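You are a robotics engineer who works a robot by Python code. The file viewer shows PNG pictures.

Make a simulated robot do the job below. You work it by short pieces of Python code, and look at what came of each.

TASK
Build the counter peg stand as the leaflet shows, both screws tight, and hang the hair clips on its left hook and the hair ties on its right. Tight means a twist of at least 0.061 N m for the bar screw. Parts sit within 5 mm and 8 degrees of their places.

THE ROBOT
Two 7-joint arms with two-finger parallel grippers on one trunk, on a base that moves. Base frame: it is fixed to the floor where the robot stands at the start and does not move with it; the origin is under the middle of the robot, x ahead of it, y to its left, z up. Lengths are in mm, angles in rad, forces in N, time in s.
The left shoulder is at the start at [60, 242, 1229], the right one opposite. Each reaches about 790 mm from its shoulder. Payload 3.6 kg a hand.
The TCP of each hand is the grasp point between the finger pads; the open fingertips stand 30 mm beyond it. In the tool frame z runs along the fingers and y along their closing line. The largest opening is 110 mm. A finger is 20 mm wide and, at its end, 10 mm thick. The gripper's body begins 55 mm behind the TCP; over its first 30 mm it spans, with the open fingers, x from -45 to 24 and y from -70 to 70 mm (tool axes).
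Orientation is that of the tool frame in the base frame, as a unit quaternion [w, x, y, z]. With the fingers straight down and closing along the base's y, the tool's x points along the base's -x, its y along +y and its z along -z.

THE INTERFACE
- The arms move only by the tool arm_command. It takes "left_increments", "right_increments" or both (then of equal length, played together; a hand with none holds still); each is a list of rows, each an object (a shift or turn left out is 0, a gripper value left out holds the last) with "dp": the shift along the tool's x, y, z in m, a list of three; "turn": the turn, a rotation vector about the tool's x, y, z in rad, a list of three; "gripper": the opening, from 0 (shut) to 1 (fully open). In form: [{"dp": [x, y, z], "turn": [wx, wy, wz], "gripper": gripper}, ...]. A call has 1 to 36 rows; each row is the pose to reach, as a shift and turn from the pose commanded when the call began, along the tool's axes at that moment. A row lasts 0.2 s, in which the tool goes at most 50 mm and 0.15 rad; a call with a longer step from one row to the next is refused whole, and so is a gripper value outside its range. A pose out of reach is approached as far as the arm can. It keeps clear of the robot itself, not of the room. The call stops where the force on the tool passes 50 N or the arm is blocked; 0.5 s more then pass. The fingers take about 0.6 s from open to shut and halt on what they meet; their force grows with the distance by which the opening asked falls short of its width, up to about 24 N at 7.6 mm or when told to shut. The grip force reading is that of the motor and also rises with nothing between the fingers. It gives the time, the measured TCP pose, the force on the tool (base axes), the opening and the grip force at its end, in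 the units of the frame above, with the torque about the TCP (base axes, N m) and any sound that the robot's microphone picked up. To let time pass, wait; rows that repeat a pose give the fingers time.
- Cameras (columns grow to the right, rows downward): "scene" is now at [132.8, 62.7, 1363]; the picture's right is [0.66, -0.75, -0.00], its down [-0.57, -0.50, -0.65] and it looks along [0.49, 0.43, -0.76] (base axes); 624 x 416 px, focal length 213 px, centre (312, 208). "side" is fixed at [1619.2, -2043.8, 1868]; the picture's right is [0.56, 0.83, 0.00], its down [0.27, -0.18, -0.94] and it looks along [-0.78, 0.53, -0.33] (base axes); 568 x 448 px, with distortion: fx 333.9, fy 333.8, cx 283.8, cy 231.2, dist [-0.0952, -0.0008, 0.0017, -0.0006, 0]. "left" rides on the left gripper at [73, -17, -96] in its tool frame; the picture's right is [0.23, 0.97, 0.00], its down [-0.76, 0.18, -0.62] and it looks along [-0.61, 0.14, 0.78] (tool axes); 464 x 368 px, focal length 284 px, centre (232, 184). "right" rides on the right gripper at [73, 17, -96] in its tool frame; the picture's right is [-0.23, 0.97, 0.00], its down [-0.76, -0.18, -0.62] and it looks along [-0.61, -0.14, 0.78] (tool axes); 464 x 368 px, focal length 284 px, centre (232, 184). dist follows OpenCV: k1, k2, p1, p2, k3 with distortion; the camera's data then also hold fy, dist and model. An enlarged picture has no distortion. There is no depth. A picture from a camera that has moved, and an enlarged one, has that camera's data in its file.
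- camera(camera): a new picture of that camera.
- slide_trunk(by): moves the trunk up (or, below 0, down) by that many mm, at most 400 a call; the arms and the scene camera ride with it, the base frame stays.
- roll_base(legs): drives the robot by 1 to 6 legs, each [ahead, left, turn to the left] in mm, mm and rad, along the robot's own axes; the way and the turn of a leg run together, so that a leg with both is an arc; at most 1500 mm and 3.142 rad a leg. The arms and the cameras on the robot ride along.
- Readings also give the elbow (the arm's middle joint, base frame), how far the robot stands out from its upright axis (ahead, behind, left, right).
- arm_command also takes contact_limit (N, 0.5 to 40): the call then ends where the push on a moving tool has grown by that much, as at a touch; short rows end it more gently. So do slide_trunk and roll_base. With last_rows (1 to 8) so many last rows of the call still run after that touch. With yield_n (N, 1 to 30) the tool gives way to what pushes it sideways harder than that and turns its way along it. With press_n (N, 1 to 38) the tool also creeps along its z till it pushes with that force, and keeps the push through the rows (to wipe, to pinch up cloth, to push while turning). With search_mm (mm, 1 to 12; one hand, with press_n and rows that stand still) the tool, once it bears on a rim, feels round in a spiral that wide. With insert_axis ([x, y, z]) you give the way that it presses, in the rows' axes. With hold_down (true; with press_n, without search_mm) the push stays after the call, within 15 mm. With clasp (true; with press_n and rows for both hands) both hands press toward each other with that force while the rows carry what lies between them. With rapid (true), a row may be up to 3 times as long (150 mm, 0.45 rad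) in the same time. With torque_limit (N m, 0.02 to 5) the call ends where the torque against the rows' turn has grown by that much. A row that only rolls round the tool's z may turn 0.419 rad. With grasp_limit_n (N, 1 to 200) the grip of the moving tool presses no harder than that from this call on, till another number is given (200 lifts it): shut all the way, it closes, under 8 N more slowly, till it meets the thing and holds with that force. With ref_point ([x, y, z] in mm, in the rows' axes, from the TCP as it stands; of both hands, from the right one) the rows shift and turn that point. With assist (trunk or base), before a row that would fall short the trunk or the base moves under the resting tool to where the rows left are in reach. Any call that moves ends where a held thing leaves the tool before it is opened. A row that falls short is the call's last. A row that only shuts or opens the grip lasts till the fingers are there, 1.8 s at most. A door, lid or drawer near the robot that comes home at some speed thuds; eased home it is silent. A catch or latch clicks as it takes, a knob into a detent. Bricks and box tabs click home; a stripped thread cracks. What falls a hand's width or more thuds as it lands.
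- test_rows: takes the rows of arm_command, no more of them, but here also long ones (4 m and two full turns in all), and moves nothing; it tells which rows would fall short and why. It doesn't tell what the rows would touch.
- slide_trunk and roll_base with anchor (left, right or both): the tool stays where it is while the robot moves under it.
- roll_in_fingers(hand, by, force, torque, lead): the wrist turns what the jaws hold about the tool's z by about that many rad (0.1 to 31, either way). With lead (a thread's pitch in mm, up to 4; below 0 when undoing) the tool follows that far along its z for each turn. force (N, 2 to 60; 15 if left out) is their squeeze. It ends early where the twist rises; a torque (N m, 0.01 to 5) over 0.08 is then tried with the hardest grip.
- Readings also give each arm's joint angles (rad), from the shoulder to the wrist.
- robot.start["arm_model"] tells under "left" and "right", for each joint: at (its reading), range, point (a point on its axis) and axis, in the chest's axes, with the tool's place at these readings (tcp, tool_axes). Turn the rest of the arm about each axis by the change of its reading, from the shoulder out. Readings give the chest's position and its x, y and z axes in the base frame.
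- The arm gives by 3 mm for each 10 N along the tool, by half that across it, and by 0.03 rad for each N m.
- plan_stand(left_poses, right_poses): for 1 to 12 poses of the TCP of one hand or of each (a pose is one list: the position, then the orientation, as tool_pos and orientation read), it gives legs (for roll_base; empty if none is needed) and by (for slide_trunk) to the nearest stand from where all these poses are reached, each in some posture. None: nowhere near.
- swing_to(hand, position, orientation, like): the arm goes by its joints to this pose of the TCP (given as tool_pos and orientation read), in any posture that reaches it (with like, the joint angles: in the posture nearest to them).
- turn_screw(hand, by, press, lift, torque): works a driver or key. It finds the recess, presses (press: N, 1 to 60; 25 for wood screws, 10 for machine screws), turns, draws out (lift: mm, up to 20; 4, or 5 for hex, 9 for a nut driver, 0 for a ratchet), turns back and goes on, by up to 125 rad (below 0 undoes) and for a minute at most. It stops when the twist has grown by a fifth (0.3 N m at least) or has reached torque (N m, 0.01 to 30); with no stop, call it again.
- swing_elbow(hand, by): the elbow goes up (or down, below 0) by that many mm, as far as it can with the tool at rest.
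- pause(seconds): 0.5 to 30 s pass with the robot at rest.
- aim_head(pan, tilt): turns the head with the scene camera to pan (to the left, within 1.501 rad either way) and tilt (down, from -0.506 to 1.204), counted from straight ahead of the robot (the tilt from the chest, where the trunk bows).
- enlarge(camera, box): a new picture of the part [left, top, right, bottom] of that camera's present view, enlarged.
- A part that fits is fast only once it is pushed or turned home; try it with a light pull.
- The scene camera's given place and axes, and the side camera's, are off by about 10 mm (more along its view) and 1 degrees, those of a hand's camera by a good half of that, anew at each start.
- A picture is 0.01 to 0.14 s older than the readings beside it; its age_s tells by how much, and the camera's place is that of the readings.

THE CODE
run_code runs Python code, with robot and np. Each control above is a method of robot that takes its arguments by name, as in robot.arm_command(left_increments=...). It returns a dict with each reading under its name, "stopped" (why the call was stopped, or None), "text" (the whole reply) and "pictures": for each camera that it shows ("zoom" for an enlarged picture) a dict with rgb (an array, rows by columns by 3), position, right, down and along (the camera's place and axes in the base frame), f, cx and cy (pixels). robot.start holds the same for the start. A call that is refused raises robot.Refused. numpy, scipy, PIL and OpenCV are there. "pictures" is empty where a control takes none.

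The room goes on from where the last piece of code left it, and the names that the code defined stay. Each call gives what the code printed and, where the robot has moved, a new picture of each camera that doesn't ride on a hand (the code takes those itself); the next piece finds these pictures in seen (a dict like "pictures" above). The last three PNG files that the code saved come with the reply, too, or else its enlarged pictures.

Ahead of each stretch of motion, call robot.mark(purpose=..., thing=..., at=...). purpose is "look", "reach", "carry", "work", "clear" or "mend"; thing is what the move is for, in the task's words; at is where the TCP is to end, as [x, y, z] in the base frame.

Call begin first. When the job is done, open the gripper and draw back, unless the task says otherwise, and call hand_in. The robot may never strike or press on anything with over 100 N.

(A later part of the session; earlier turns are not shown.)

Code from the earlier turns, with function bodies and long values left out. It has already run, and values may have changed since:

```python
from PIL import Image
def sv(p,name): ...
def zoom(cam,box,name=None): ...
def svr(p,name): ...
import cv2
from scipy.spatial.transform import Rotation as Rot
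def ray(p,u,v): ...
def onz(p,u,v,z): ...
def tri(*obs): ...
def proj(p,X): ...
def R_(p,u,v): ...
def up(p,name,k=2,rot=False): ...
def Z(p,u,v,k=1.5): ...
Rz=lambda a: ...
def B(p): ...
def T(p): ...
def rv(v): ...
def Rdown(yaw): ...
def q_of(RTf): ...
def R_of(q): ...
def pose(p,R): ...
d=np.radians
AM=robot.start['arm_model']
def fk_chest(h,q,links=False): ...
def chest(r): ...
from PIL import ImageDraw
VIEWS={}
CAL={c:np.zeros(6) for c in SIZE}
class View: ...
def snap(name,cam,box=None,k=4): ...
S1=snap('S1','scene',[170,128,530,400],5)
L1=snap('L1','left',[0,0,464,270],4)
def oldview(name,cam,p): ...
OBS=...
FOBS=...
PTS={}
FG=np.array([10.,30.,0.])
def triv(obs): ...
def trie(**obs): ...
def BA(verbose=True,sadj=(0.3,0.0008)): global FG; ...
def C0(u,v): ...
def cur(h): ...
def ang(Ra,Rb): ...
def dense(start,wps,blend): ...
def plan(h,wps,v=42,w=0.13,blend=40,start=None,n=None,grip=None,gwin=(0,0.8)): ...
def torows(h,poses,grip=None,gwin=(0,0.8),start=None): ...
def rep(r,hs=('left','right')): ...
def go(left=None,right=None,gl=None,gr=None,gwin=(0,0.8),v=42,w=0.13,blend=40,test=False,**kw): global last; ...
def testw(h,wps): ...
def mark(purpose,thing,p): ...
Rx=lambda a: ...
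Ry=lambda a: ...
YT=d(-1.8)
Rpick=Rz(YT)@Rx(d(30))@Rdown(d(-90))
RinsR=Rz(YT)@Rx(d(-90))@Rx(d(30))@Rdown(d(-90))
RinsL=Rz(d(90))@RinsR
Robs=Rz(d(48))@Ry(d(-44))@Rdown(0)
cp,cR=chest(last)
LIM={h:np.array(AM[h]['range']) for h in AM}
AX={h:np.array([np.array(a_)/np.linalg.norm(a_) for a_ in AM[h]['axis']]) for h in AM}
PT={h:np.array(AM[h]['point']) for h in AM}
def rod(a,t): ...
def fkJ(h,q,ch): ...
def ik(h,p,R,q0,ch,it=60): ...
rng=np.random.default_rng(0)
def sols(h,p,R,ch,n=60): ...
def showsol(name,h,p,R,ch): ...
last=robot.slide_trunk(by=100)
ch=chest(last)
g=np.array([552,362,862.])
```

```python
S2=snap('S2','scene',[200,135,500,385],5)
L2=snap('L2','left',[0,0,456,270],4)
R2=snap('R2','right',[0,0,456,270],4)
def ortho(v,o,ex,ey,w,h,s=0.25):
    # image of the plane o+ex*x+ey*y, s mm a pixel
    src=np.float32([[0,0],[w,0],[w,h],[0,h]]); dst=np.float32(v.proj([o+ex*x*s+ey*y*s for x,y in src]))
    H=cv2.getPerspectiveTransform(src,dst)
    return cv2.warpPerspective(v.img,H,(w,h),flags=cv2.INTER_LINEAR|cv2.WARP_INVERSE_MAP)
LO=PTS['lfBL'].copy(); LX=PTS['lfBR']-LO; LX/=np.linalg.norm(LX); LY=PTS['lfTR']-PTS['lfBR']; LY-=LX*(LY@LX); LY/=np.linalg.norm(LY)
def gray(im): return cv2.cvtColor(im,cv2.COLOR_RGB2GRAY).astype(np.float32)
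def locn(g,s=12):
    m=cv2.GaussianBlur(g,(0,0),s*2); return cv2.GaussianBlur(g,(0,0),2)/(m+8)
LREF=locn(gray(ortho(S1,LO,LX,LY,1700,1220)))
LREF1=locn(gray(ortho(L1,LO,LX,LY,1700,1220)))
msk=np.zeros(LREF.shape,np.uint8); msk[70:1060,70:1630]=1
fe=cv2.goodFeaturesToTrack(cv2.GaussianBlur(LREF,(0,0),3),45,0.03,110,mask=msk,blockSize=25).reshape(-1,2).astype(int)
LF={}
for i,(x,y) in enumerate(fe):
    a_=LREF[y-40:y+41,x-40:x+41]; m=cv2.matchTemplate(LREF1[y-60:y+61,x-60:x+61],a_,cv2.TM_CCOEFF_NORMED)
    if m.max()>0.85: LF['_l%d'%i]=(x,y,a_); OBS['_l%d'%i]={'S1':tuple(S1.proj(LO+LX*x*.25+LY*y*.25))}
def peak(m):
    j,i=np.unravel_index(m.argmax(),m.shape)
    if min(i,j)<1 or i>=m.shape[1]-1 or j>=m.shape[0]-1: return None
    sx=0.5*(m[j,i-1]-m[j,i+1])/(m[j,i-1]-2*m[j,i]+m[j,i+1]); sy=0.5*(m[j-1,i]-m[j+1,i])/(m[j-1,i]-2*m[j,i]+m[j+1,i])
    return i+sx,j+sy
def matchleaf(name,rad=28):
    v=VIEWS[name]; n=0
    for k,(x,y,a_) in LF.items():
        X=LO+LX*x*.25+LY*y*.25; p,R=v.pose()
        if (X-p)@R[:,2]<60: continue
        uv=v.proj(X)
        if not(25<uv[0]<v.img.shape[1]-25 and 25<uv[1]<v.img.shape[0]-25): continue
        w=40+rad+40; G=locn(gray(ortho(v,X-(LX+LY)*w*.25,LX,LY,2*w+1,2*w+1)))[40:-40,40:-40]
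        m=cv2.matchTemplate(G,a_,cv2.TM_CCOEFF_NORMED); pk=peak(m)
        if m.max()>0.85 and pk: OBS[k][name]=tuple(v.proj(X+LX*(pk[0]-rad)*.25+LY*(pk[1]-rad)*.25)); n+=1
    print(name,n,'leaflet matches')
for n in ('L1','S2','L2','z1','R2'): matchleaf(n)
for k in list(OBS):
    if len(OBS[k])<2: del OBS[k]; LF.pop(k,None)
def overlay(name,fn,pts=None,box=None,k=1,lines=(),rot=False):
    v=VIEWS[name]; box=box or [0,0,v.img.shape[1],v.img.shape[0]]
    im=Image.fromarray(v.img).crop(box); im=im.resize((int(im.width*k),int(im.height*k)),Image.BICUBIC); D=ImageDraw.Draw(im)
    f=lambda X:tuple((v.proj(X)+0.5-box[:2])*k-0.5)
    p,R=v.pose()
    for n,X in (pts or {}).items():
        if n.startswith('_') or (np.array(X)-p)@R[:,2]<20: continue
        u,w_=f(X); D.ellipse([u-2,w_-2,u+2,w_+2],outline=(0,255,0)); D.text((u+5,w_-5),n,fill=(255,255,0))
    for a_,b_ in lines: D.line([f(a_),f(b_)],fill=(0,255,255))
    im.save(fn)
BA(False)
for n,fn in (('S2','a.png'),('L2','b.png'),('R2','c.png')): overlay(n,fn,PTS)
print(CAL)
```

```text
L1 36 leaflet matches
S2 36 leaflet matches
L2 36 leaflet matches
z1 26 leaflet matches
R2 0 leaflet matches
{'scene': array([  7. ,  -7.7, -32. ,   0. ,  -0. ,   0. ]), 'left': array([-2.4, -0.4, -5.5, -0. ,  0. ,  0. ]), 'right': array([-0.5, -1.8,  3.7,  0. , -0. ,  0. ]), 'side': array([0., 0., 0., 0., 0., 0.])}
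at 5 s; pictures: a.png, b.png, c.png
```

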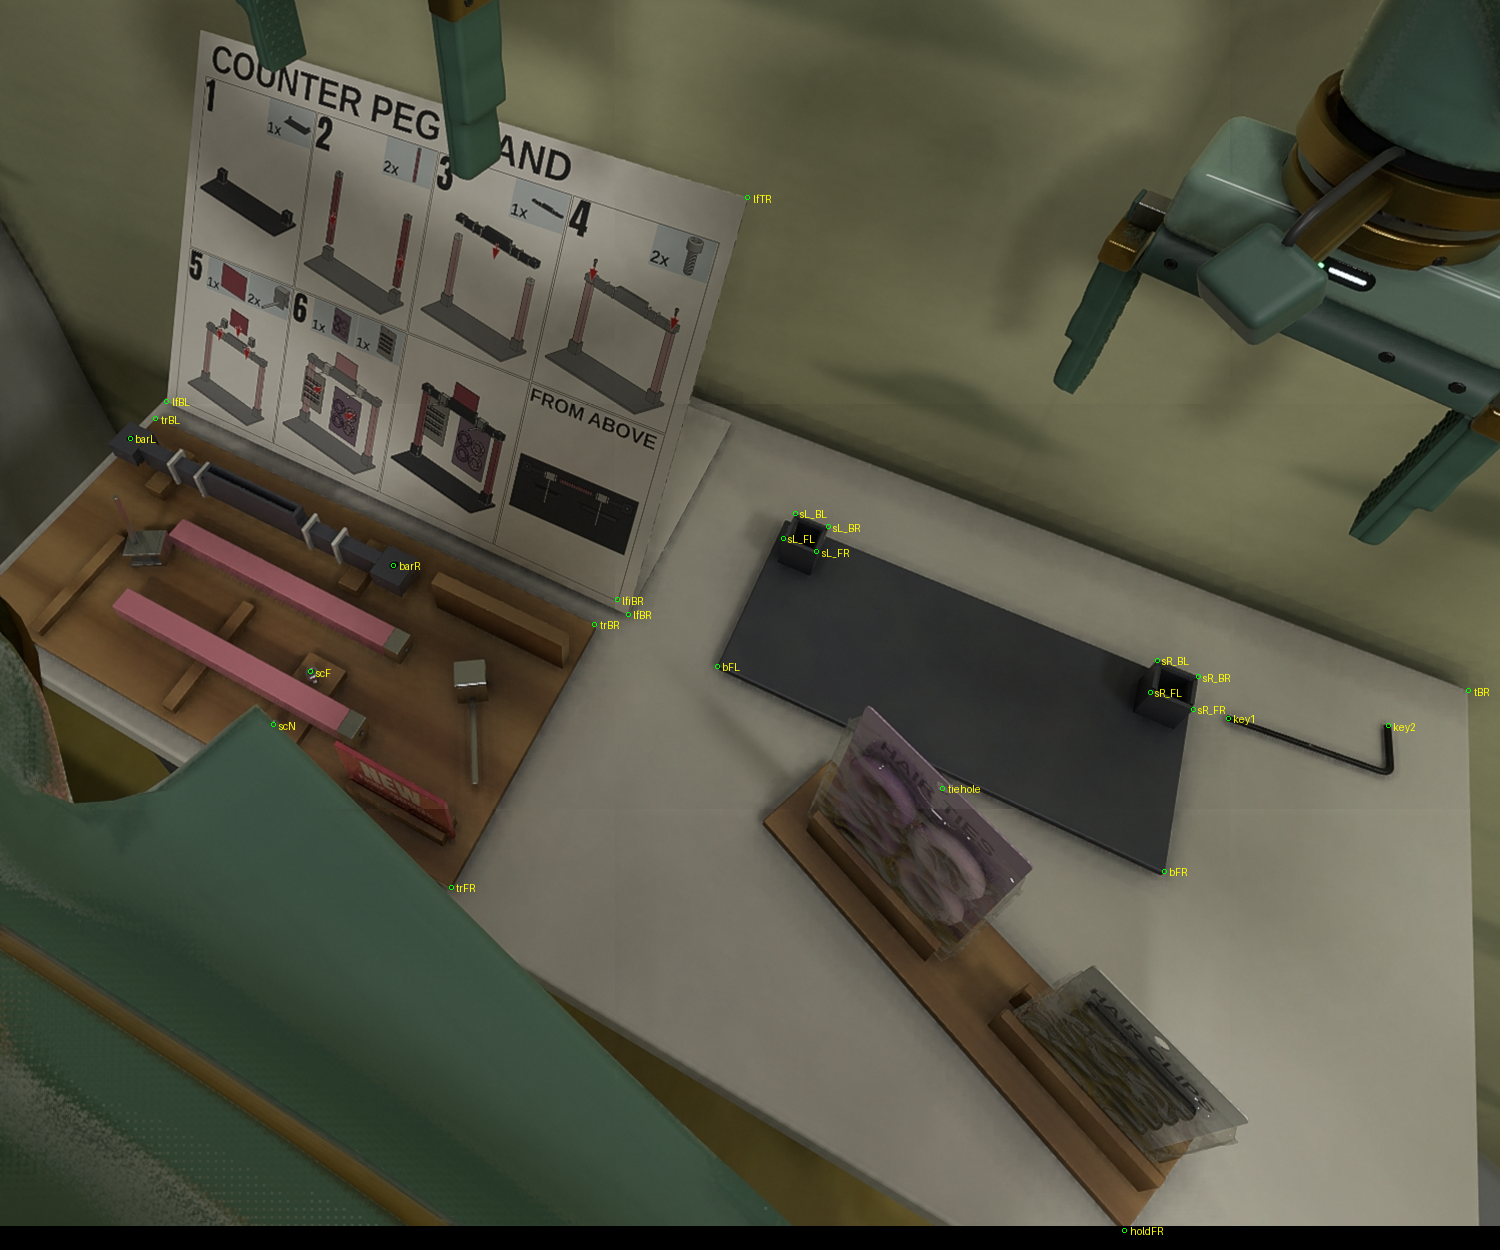

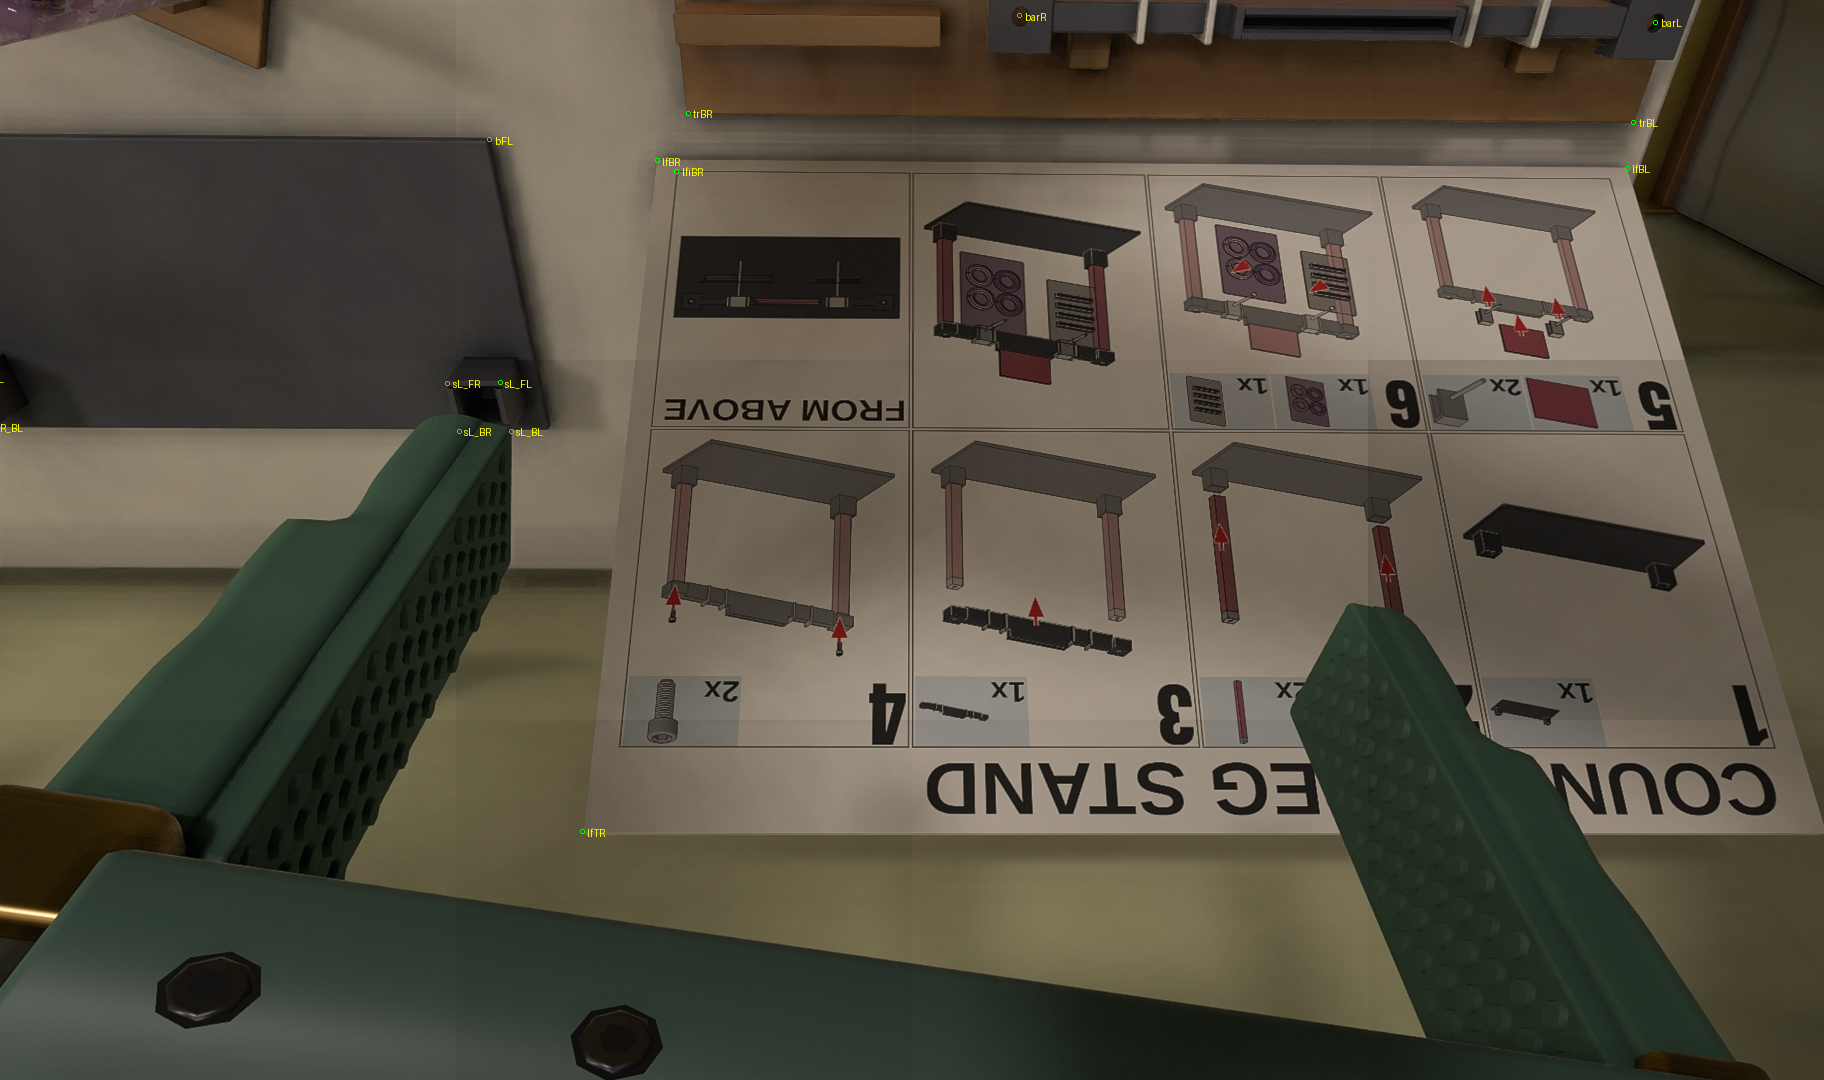

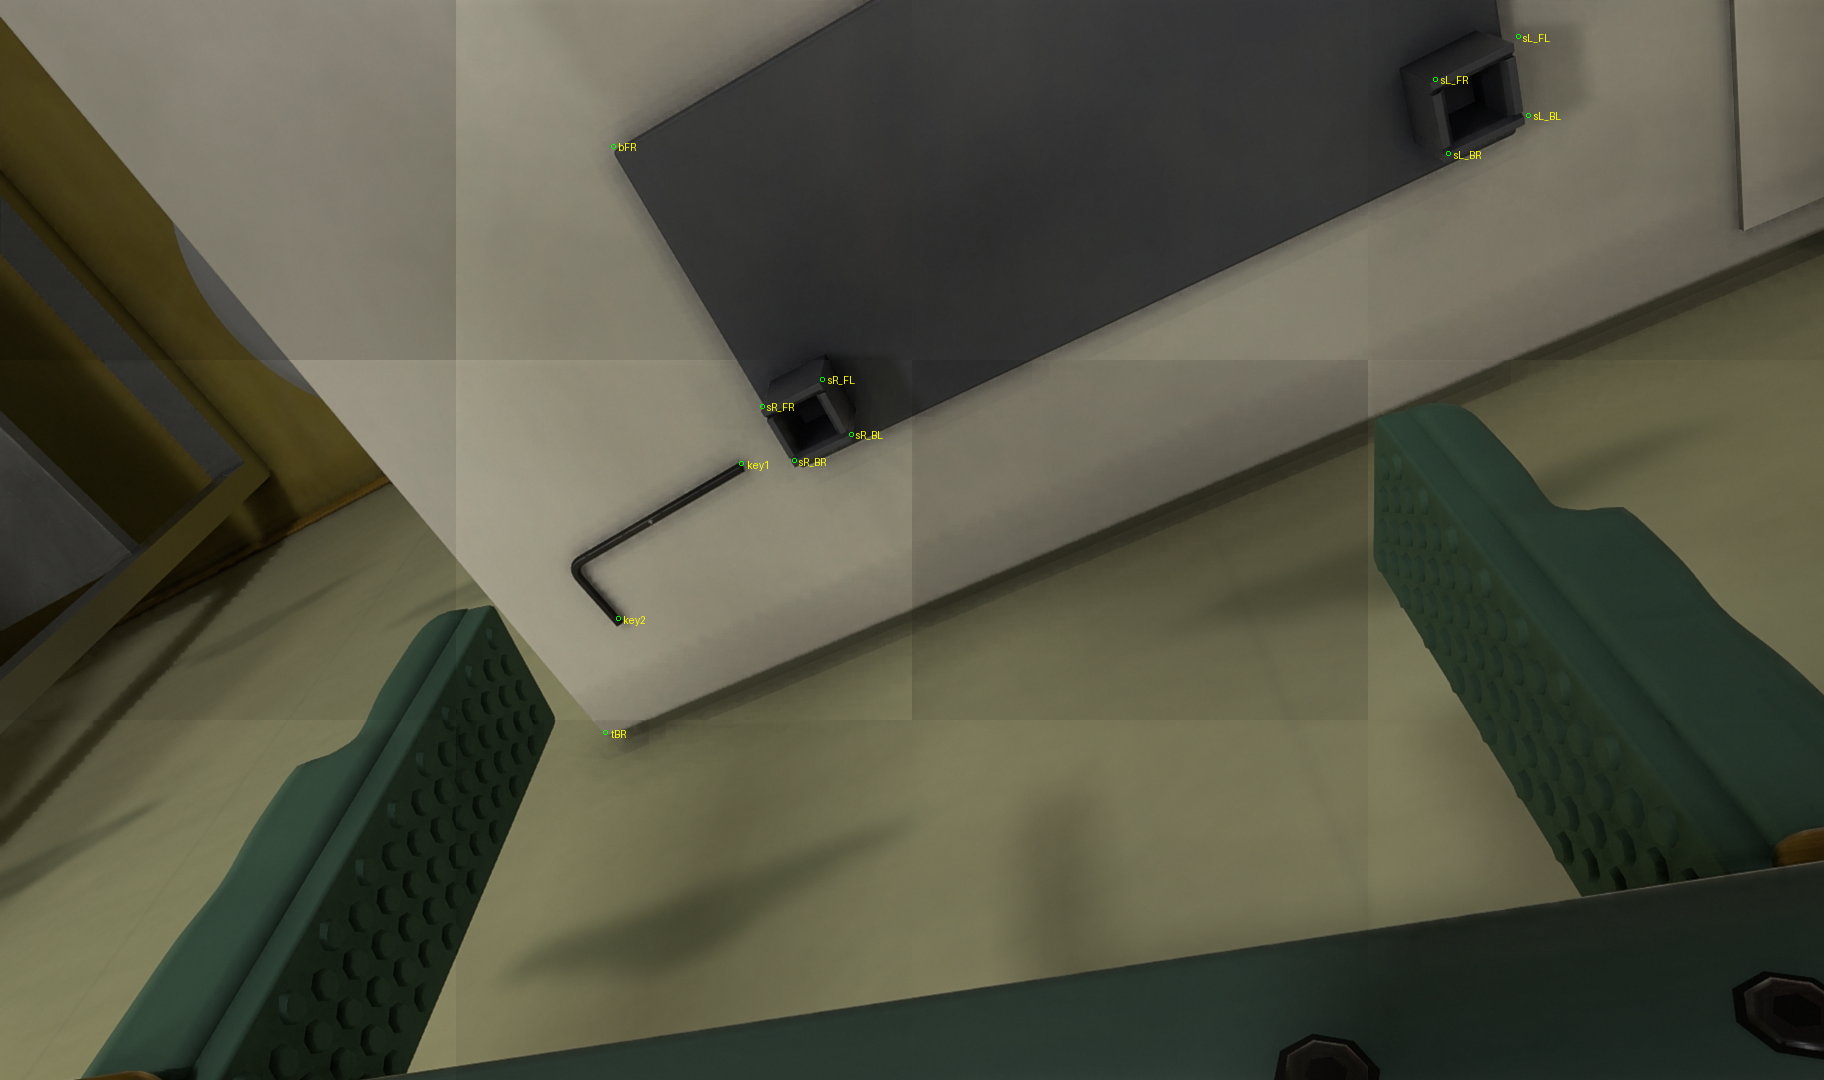

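```python
def addobs(view,**kw):
    for k,uv in kw.items(): OBS.setdefault(k,{})[view]=uv
addobs('R2',bFR=(615,153),sL_FL=(1513,45),sL_FR=(1430,88),sL_BR=(1442,162),sL_BL=(1524,123),sR_FR=(761,412),sR_BR=(795,466),sR_BL=(853,441),sR_FL=(822,385),key1=(742,467),key2=(619,623),tBR=(607,735))
addobs('L2',bFL=(490,140),barR=(1020,16),lfTR=(584,833),lfBR=(656,161),lfBL=(1629,168))
addobs('S2',bFL=(717,666),bFR=(1165,872),barR=(393,565),barL=(130,438),trBR=(595,625),trFR=(451,887),key1=(1229,719),key2=(1388,726),tBR=(1468,690),lfTR=(747,198))
pre=g-110*Rpick[:,2]
p0,R0=cur('left'); mid=p0+(pre-p0)*0.6; Rm=R0@rv(Rot.from_matrix(R0.T@Rpick).as_rotvec()*0.6)
mark('reach','first post',mid)
go(left=[(mid,Rm)],right=[(np.array([650,-280,1035.]),Robs)])
L3=snap('L3','left',[0,0,456,270],4); R3=snap('R3','right',[0,0,456,270],4)
overlay('L3','a.png',PTS); overlay('R3','b.png',PTS)
```

```text
t 8.6 stopped: None
left [ 600.2  284.5 1078.2] F [ 0.6 -0.5  0. ] M [0.02, -0.02, -0.01] w 110.1 gf 0.1 q [1.133, 1.438, -1.393, 2.429, 2.04, -2.182, 0.977] elb [ 498.8  485.7 1309.5]
right [ 649.9 -280.8 1036.7] F [ 0.8 -0.1 -0.1] M [-0.03, -0.03, -0.01] w 109.7 gf 0.0 q [1.745, 0.894, -2.307, 1.99, -1.993, 0.223, -3.016] elb [ 389.7 -535.8 1342.3]
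  > left joints allow a turn about the tool's z of: [4.014, -1.92]
  > right joints allow a turn about the tool's z of: [6.283, -1.047]
  err [0.3 0.7 0.2] [0.06, -0.21, 0.14]
  err [-0.1 -0.8  1.7] [-0.12, -0.2, 0.09]
at 9 s; pictures: scene, side, a.png, b.png
```

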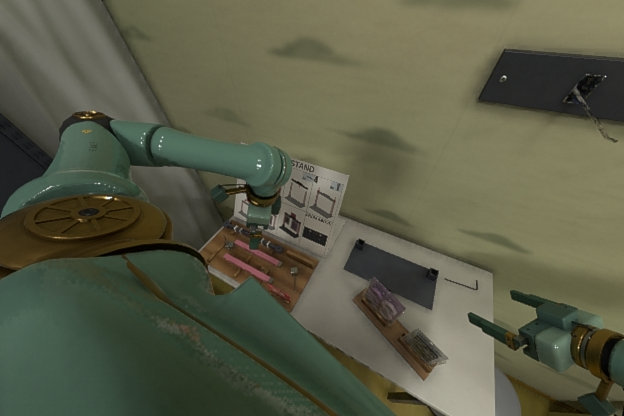

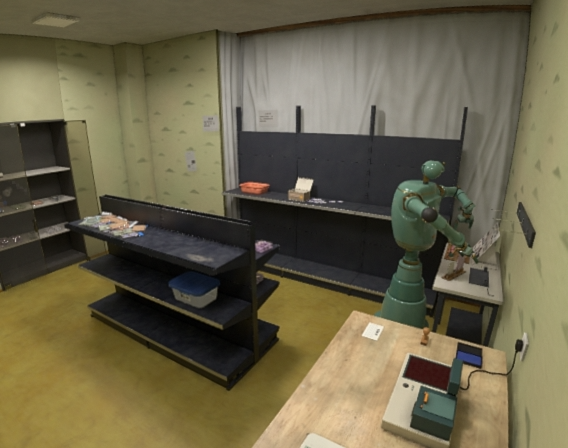

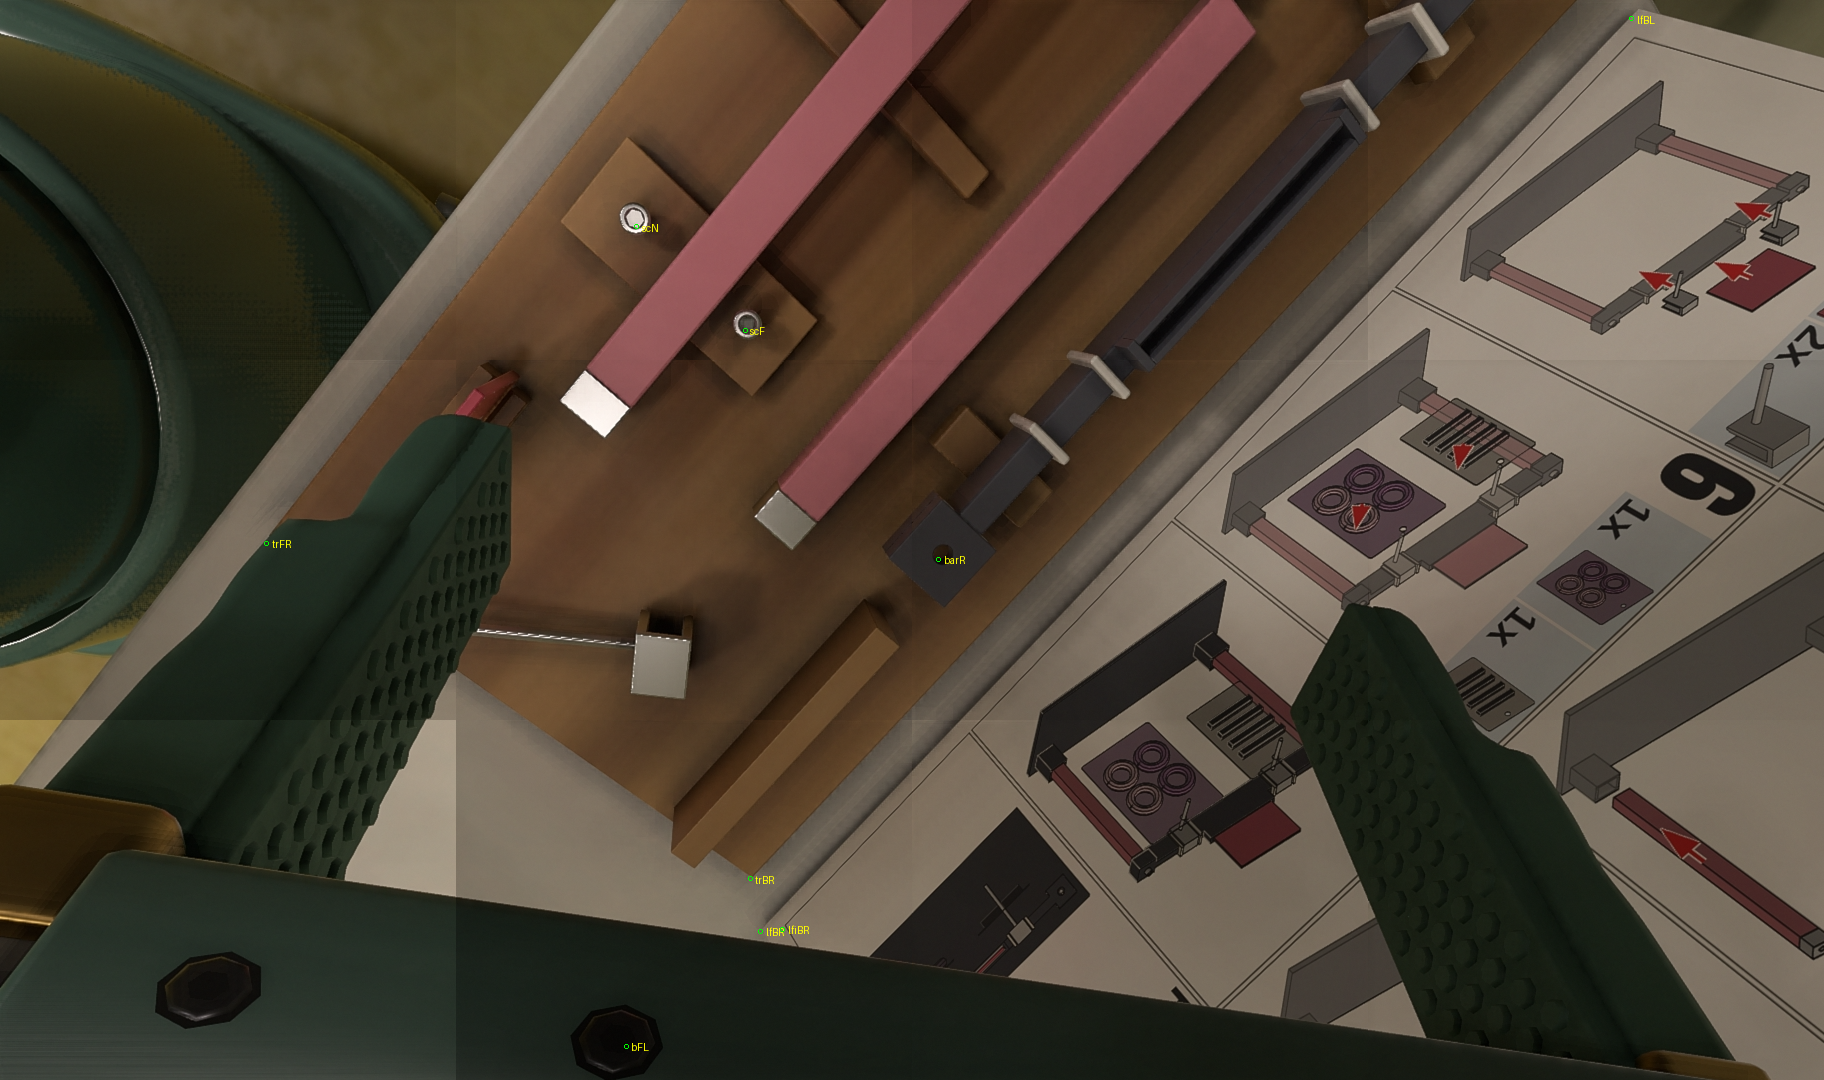

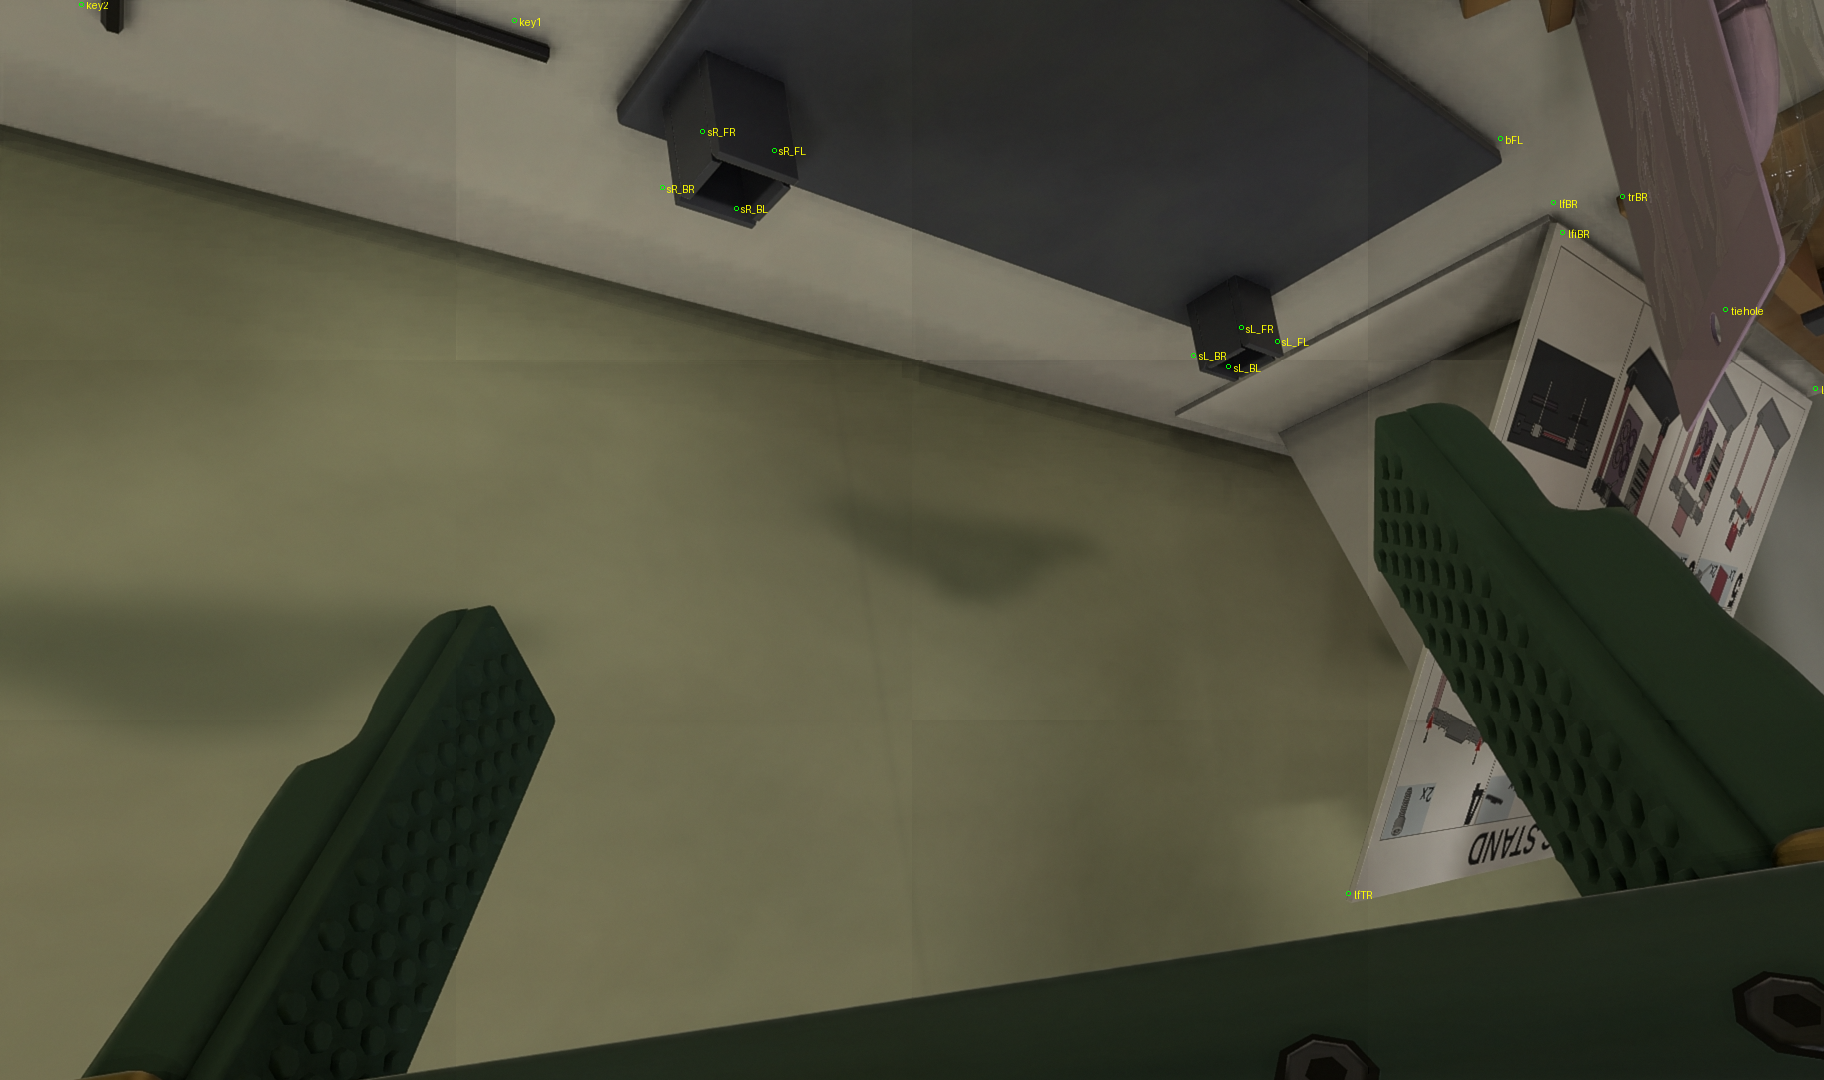

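```python
addobs('L3',scN=(635,217),scF=(747,324),barR=(943,554),trBR=(753,875),lfBR=(766,922),lfiBR=(787,923),lfBL=(1639,10),
       pnFR=(560,400),pnBR=(604,437),pfFR=(755,516),pfBR=(792,549),pfBL=(1255,33))
addobs('S1',pnFR=(428,736),pnBR=(446,713),pfFR=(486,643),pfBR=(501,623),pfBL=(249,495),pfFL=(233,512),pnBL=(181,571),pnFL=(163,589))
addobs('z2',pfFR=(433,209),pfBR=(438,194),pfBL=(205,149),pfFL=(197,162),pnBL=(167,201),pnFL=(160,216))
addobs('c0',pfFL=C0(60,192),pnBL=C0(49,250),pnFL=C0(47,269))
addobs('R3',sR_FR=(712,154),sR_FL=(798,179),sR_BR=(675,204),sR_BL=(753,228),sL_FR=(1245,344),sL_FL=(1283,357),sL_BR=(1199,371),sL_BL=(1235,381),bFL=(1501,161),lfBR=(1556,222),lfiBR=(1561,246),lfTR=(1351,901),tiehole=(1715,329),key1=(548,55),lfBL=(1812,402))
matchleaf('L3')
BA()
```

```text
L3 18 leaflet matches
L1 rms 0.20 []
L2 rms 0.32 []
L3 rms 0.68 [('lfBR', [-1.7, 4.2])]
R1 rms 0.58 []
R2 rms 0.81 []
R3 rms 1.00 [('sR_FR', [4.1, -1.8])]
S1 rms 0.62 [('lfiBR', [-1.1, 2.6]), ('sR_FR', [2.7, 0.4]), ('sR_FL', [2.6, -0.6])]
S2 rms 0.23 []
c0 rms 0.53 []
pl0 rms 0.12 []
pr0 rms 1.40 []
z1 rms 0.24 []
z2 rms 0.69 []
z3 rms 0.43 []
finger R1 1 1 [-3.8 -0.9]
scene [  6.4 -10.1 -35.1] [0.53, -0.75, 1.38] sd [0.9 1.2 1. ]
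left [ -2.9   0.7 -10. ] [-0.43, 0.58, 0.25] sd [0.4 0.6 0.9]
right [-0.5  0.4 -1.3] [0.35, -0.07, 0.23] sd [0.4 0.6 0.8]
FG [ 9.6 28.9  1.3]
lfBR [706.8 135.2 824.7] [0.5 0.5 0.9]
lfBL [718.9 555.9 826.4] [0.8 1.1 1.5]
lfTR [ 857.3  130.7 1085.2] [0.6 0.5 0.9]
lfiBR [709.9 144.1 831.6] [0.5 0.5 0.9]
barR [652.6 286.9 863.2] [0.6 0.4 1.2]
barL [659.8 527.1 862.8] [0.8 1.2 1.7]
trBR [688.3 151.6 828.5] [0.6 0.5 1.2]
trBL [701.  552.5 825.7] [1.2 2.3 3.1]
trFR [498.8 155.8 828.9] [0.7 0.6 1.9]
bFL [697.1  65.4 826.1] [0.5 0.5 0.8]
bFR [ 688.3 -214.   829.5] [0.6 0.6 1.3]
sL_BL [813.4  53.9 857.5] [0.5 0.6 1. ]
sL_BR [812.8  29.1 857.6] [0.5 0.5 0.9]
sL_FR [790.2  30.4 856.9] [0.5 0.5 0.9]
sL_FL [789.8  54.6 858.1] [0.5 0.6 0.9]
sR_BL [ 805.8 -186.7  857.6] [0.6 0.5 0.7]
sR_BR [ 805.1 -211.2  857.4] [0.6 0.5 0.7]
sR_FR [ 781.8 -210.9  857.1] [0.6 0.5 0.8]
sR_FL [ 782.7 -185.6  856.5] [0.5 0.5 0.7]
key1 [ 807.3 -242.1  822.1] [0.6 0.5 0.7]
key2 [ 844.1 -332.1  824.1] [1.3 1.3 1.9]
tBR [ 896.1 -380.6  819.2] [1.7 1.6 2.1]
scN [527.8 300.7 847.9] [0.6 0.5 1.2]
scF [567.6 299.3 849. ] [0.6 0.5 1.3]
holdFR [ 509.1 -217.   824. ] [0.9 1.  2.3]
tiehole [620.3 -70.  960.9] [0.5 0.5 0.7]
pnFR [540.9 249.  854.9] [0.6 0.5 1.4]
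pnBR [556.  248.4 854. ] [0.6 0.5 1.4]
pfFR [604.6 256.9 844.5] [0.6 0.5 1.3]
pfBR [619.5 256.4 845.6] [0.6 0.5 1.4]
pfBL [626.4 455.3 845.7] [0.8 0.9 1.7]
pfFL [611.1 455.1 846. ] [1.5 1.9 2.5]
pnBL [562.5 450.2 851.1] [1.3 1.9 2.5]
pnFL [547.8 448.2 852.3] [1.2 1.8 2.5]
at 9 s; pictures: none, as the robot has not moved
```

```python
gc=np.array([551.4,334,844.8]); g=gc-22*Rpick[:,2]; pre=g-60*Rpick[:,2]
mark('reach','first post',pre)
go(left=[(g-130*Rpick[:,2]+[0,25,0],Rpick),(pre,Rpick)],gl=40,blend=60)
L4=snap('L4','left',[0,0,456,270],4)
overlay('L4','a.png',PTS)
```

```text
t 10.7 stopped: None
left [549.4 293.9 914.8] F [ 0.2 -0.9 -0.1] M [0.04, -0.01, 0.02] w 40.0 gf 0.0 q [0.716, 1.169, -1.635, 2.238, 1.342, -2.066, 0.639] elb [ 521.4  451.  1218.9]
  > left joints allow a turn about the tool's z of: [3.665, -2.269]
  err [-0.7  0.9 -1. ] [0.33, 0.07, 0.14]
at 11 s; pictures: scene, side, a.png
```

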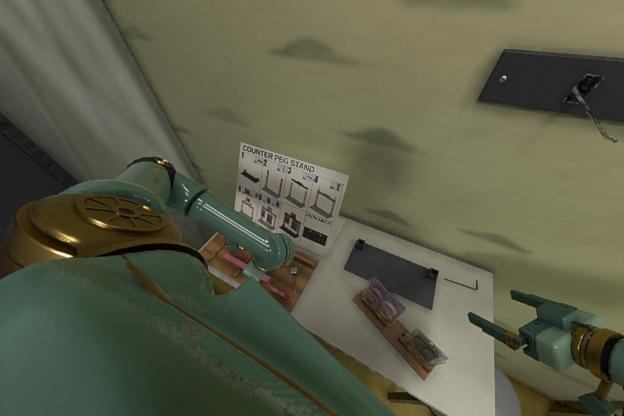

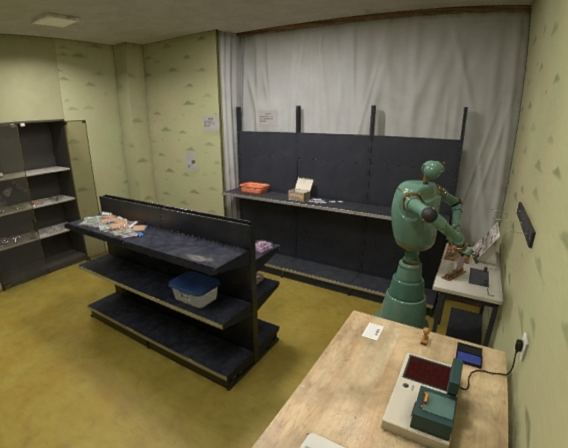

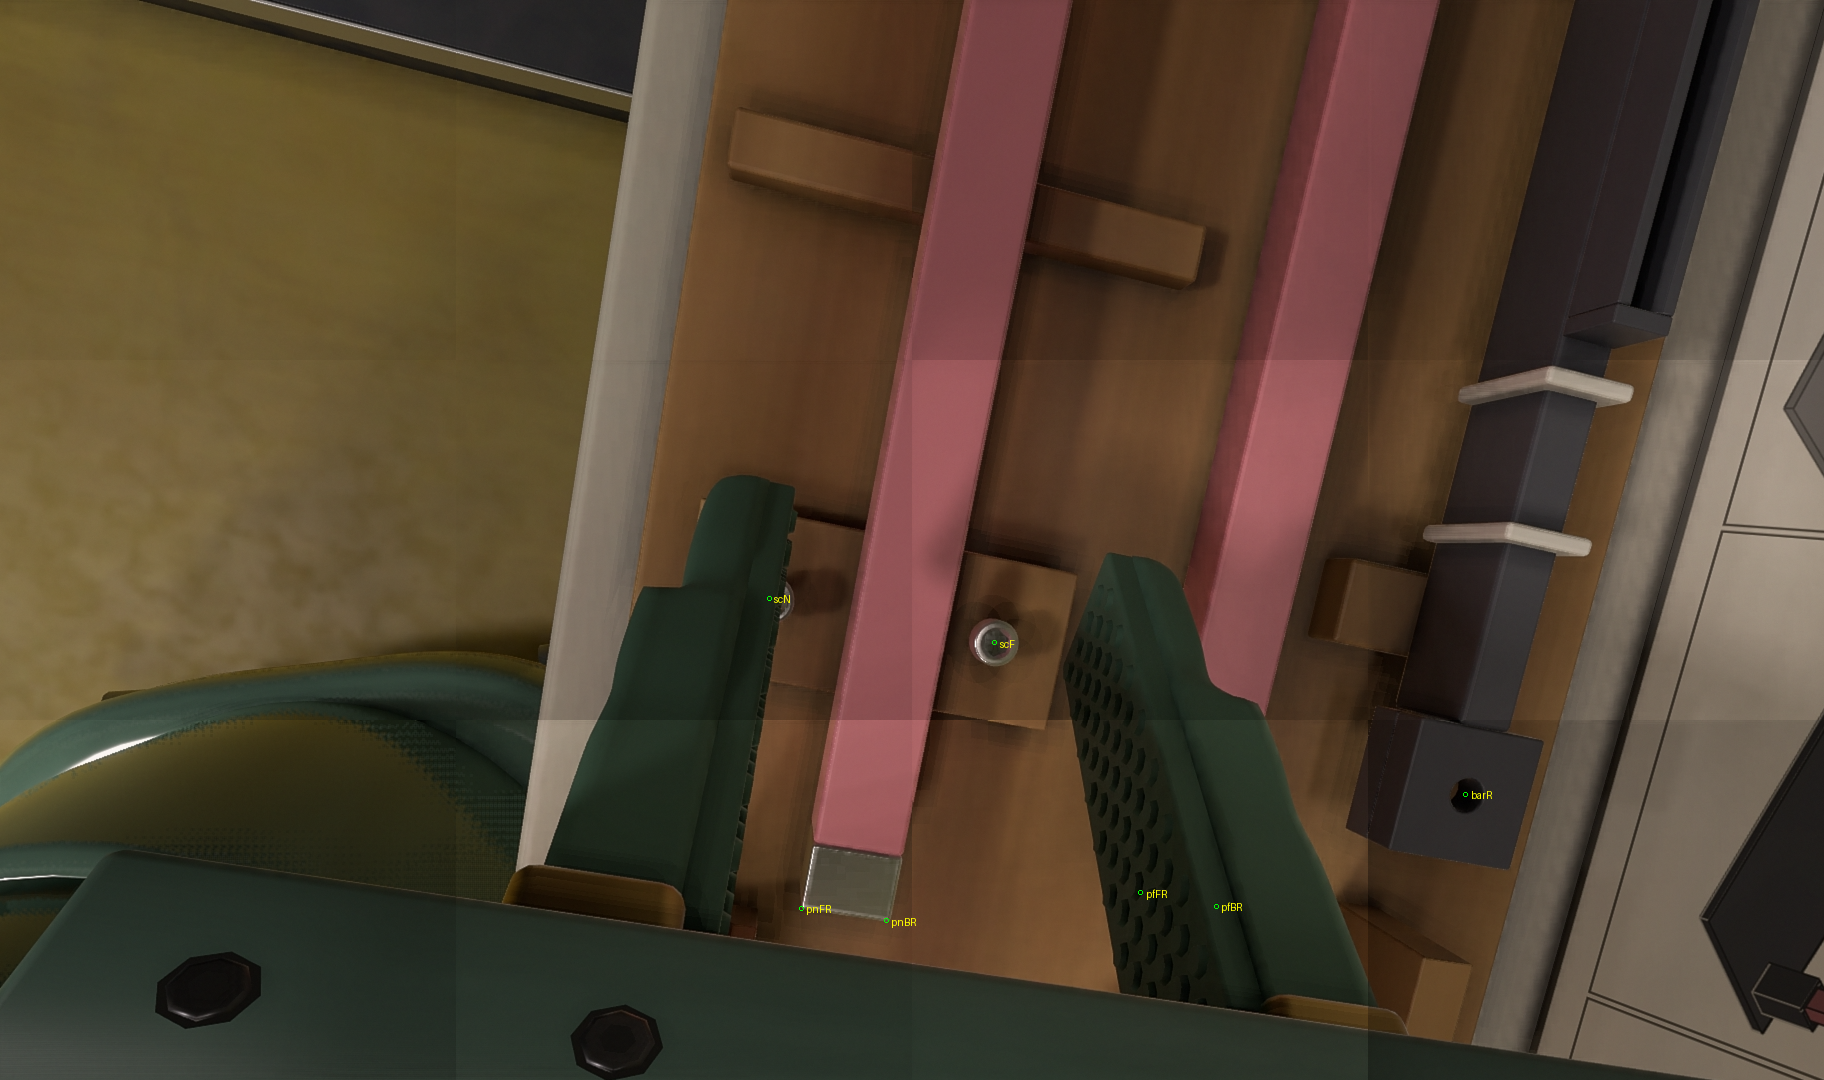

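```python
addobs('L4',scF=(994,642),barR=(1467,795),pnFR=(802,909),pnBR=(889,919))
FOBS+=[('L4',1,-1,(795,486)),('L4',1,1,(1108,553)),('L4',-1,1,(1063,665))]
BA(False); print(CAL['left'],FG,{k:PTS[k] for k in('pnFR','pnBR','scF','barR','trBR')})
e=[L4.plane(*uv,853.5) for uv in((969,0),(1072,0),(820,840),(905,852))]; print(e)
ca=(e[0]+e[1])/2; cb=(e[2]+e[3])/2; yaw=-np.arctan2(ca[0]-cb[0],ca[1]-cb[1]); print(np.degrees(yaw))
gc=cb+(ca-cb)*(334-cb[1])/(ca[1]-cb[1]); gc[2]=845.5; print(gc)
Rpick=Rz(yaw)@Rx(d(30))@Rdown(d(-90)); g=gc-22*Rpick[:,2]
mark('reach','first post',g)
go(left=[(g,Rpick)],v=22)
def grip(h,w_,n=1,**kw):
    global last
    last=robot.arm_command(**{h+'_increments':[{'gripper':w_/110}]*n},**kw); rep(last,[h])
if last['stopped'] is None and np.linalg.norm(last['left_wrist_force'])<4:
    grip('left',0)
pl_=robot.camera(camera='left')['pictures']['left']; up(pl_,'a.png',2)
```

```text
[ -3.1   0.7 -10.   -0.    0.    0. ] [ 9.6 28.8  1.2] {'pnFR': array([540.9, 249. , 855.1]), 'pnBR': array([556.3, 248.6, 853.7]), 'scF': array([567.5, 299.3, 848.9]), 'barR': array([652.6, 286.8, 863.5]), 'trBR': array([688.4, 151.6, 828.5])}
[array([544.9, 397.8, 853.5]), array([561. , 401.5, 853.5]), array([542.3, 261.1, 853.5]), array([557.3, 260.9, 853.5])]
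-1.3098625449518602
[551.4 334.  845.5]
t 12.0 stopped: None
left [552.7 322.  865.3] F [ 0.5 -0.8  0.4] M [-0.0, -0.02, 0.01] w 40.0 gf 0.0 q [0.63, 1.161, -1.648, 2.061, 1.133, -1.813, 0.466] elb [ 507.2  451.2 1211.3]
  > left joints allow a turn about the tool's z of: [3.491, -2.618]
  err [ 1.5 -1.   0.7] [-0.02, -0.26, -0.38]
t 12.8 stopped: None
left [553.1 321.9 865.3] F [ 0.1 -0.2  0.4] M [-0.03, -0.01, 0.0] w 15.4 gf 24.2 q [0.63, 1.161, -1.648, 2.061, 1.133, -1.812, 0.464] elb [ 510.   452.3 1207.8]
  > left joints allow a turn about the tool's z of: [3.491, -2.618]
at 13 s; pictures: scene, side, a.png
```

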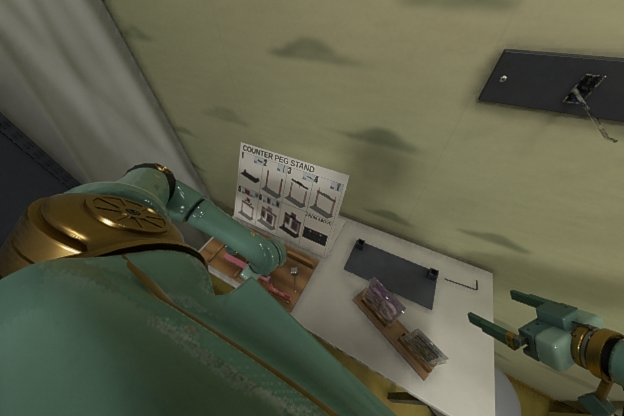

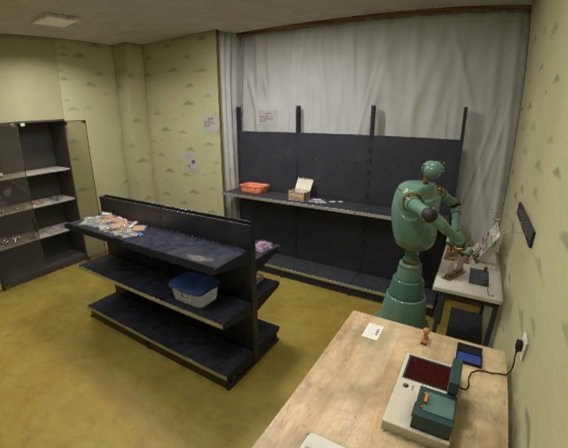

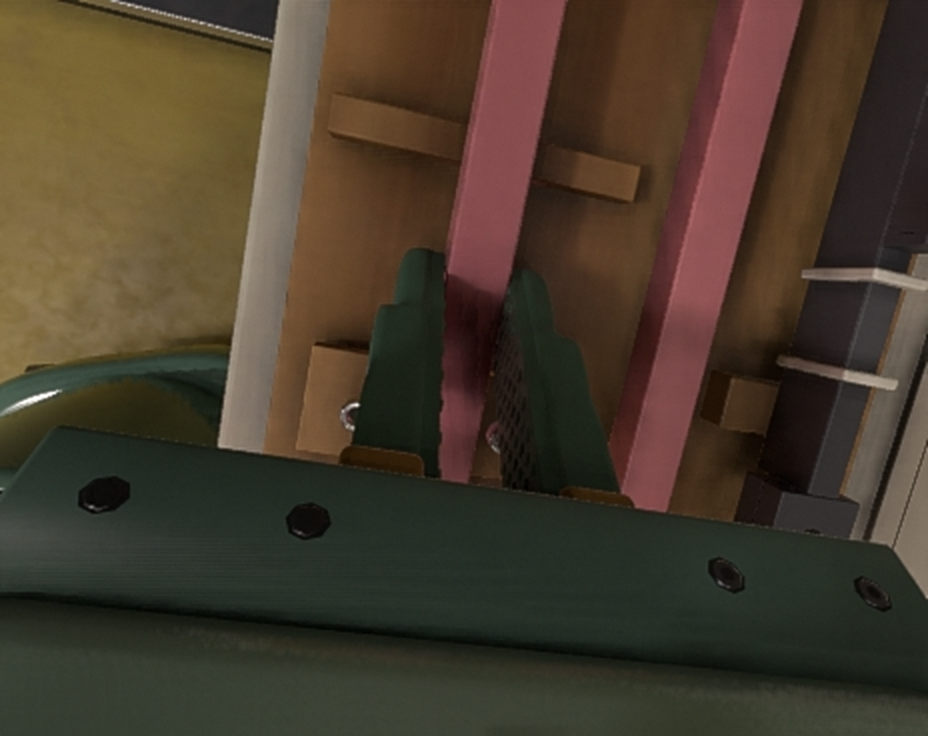

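```python
def hold_post(center_y,cz,ybot):
    p,R=cur('left'); y=R[:,1]
    u=np.cross(y,[0,0,1.]); u/=np.linalg.norm(u); u*= -np.sign(u[1])     # toward the metal end
    c0=np.array([0,center_y,cz]); c0[0]=p[0]-((c0[1]-p[1])*y[1]+(c0[2]-p[2])*y[2])/y[0]
    bot=c0+u*(ybot-c0[1])/u[1]
    Rp=np.array([y,np.cross(u,y),u]).T
    return R.T@(bot-p),R.T@Rp
def toolfor(H,p,R):   # tool pose that puts the held frame H at (p,R)
    Rt=R@H[1].T; return np.array(p,float)-Rt@H[0],Rt
H=hold_post(334,845.5,449); print(H[0],H[1].round(3).tolist())
sockR=np.mean([PTS['sR_'+k] for k in('FL','FR','BL','BR')],0); sockL=np.mean([PTS['sL_'+k] for k in('FL','FR','BL','BR')],0)
YB=-np.arctan2(sockL[0]-sockR[0],sockL[1]-sockR[1]); print(sockR,sockL,np.degrees(YB))
tp,tR=toolfor(H,sockR+[0,0,14],Rz(YB)); print(tp,tR.round(2).tolist())
p0,R0=cur('left')
W=[(p0+[0,-8,85],R0),(np.array([680,120,1060.]),Rx(d(-55))@R0),(tp+[0,0,45],tR),(tp,tR)]
go(left=W,test=True,blend=70)
```

```text
[100.5   0.   80.4] [[-0.0, 0.497, -0.867], [1.0, 0.0, 0.0], [-0.0, -0.867, -0.497]]
[ 793.9 -198.6  857.2] [801.6  42.  857.6] -1.8337295469489112
[ 794.5 -178.8  998.4] [[0.02, 1.0, -0.03], [0.5, -0.03, -0.87], [-0.87, 0.0, -0.5]]
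20 rows: every row is in reach
at 13 s; pictures: scene, side
```

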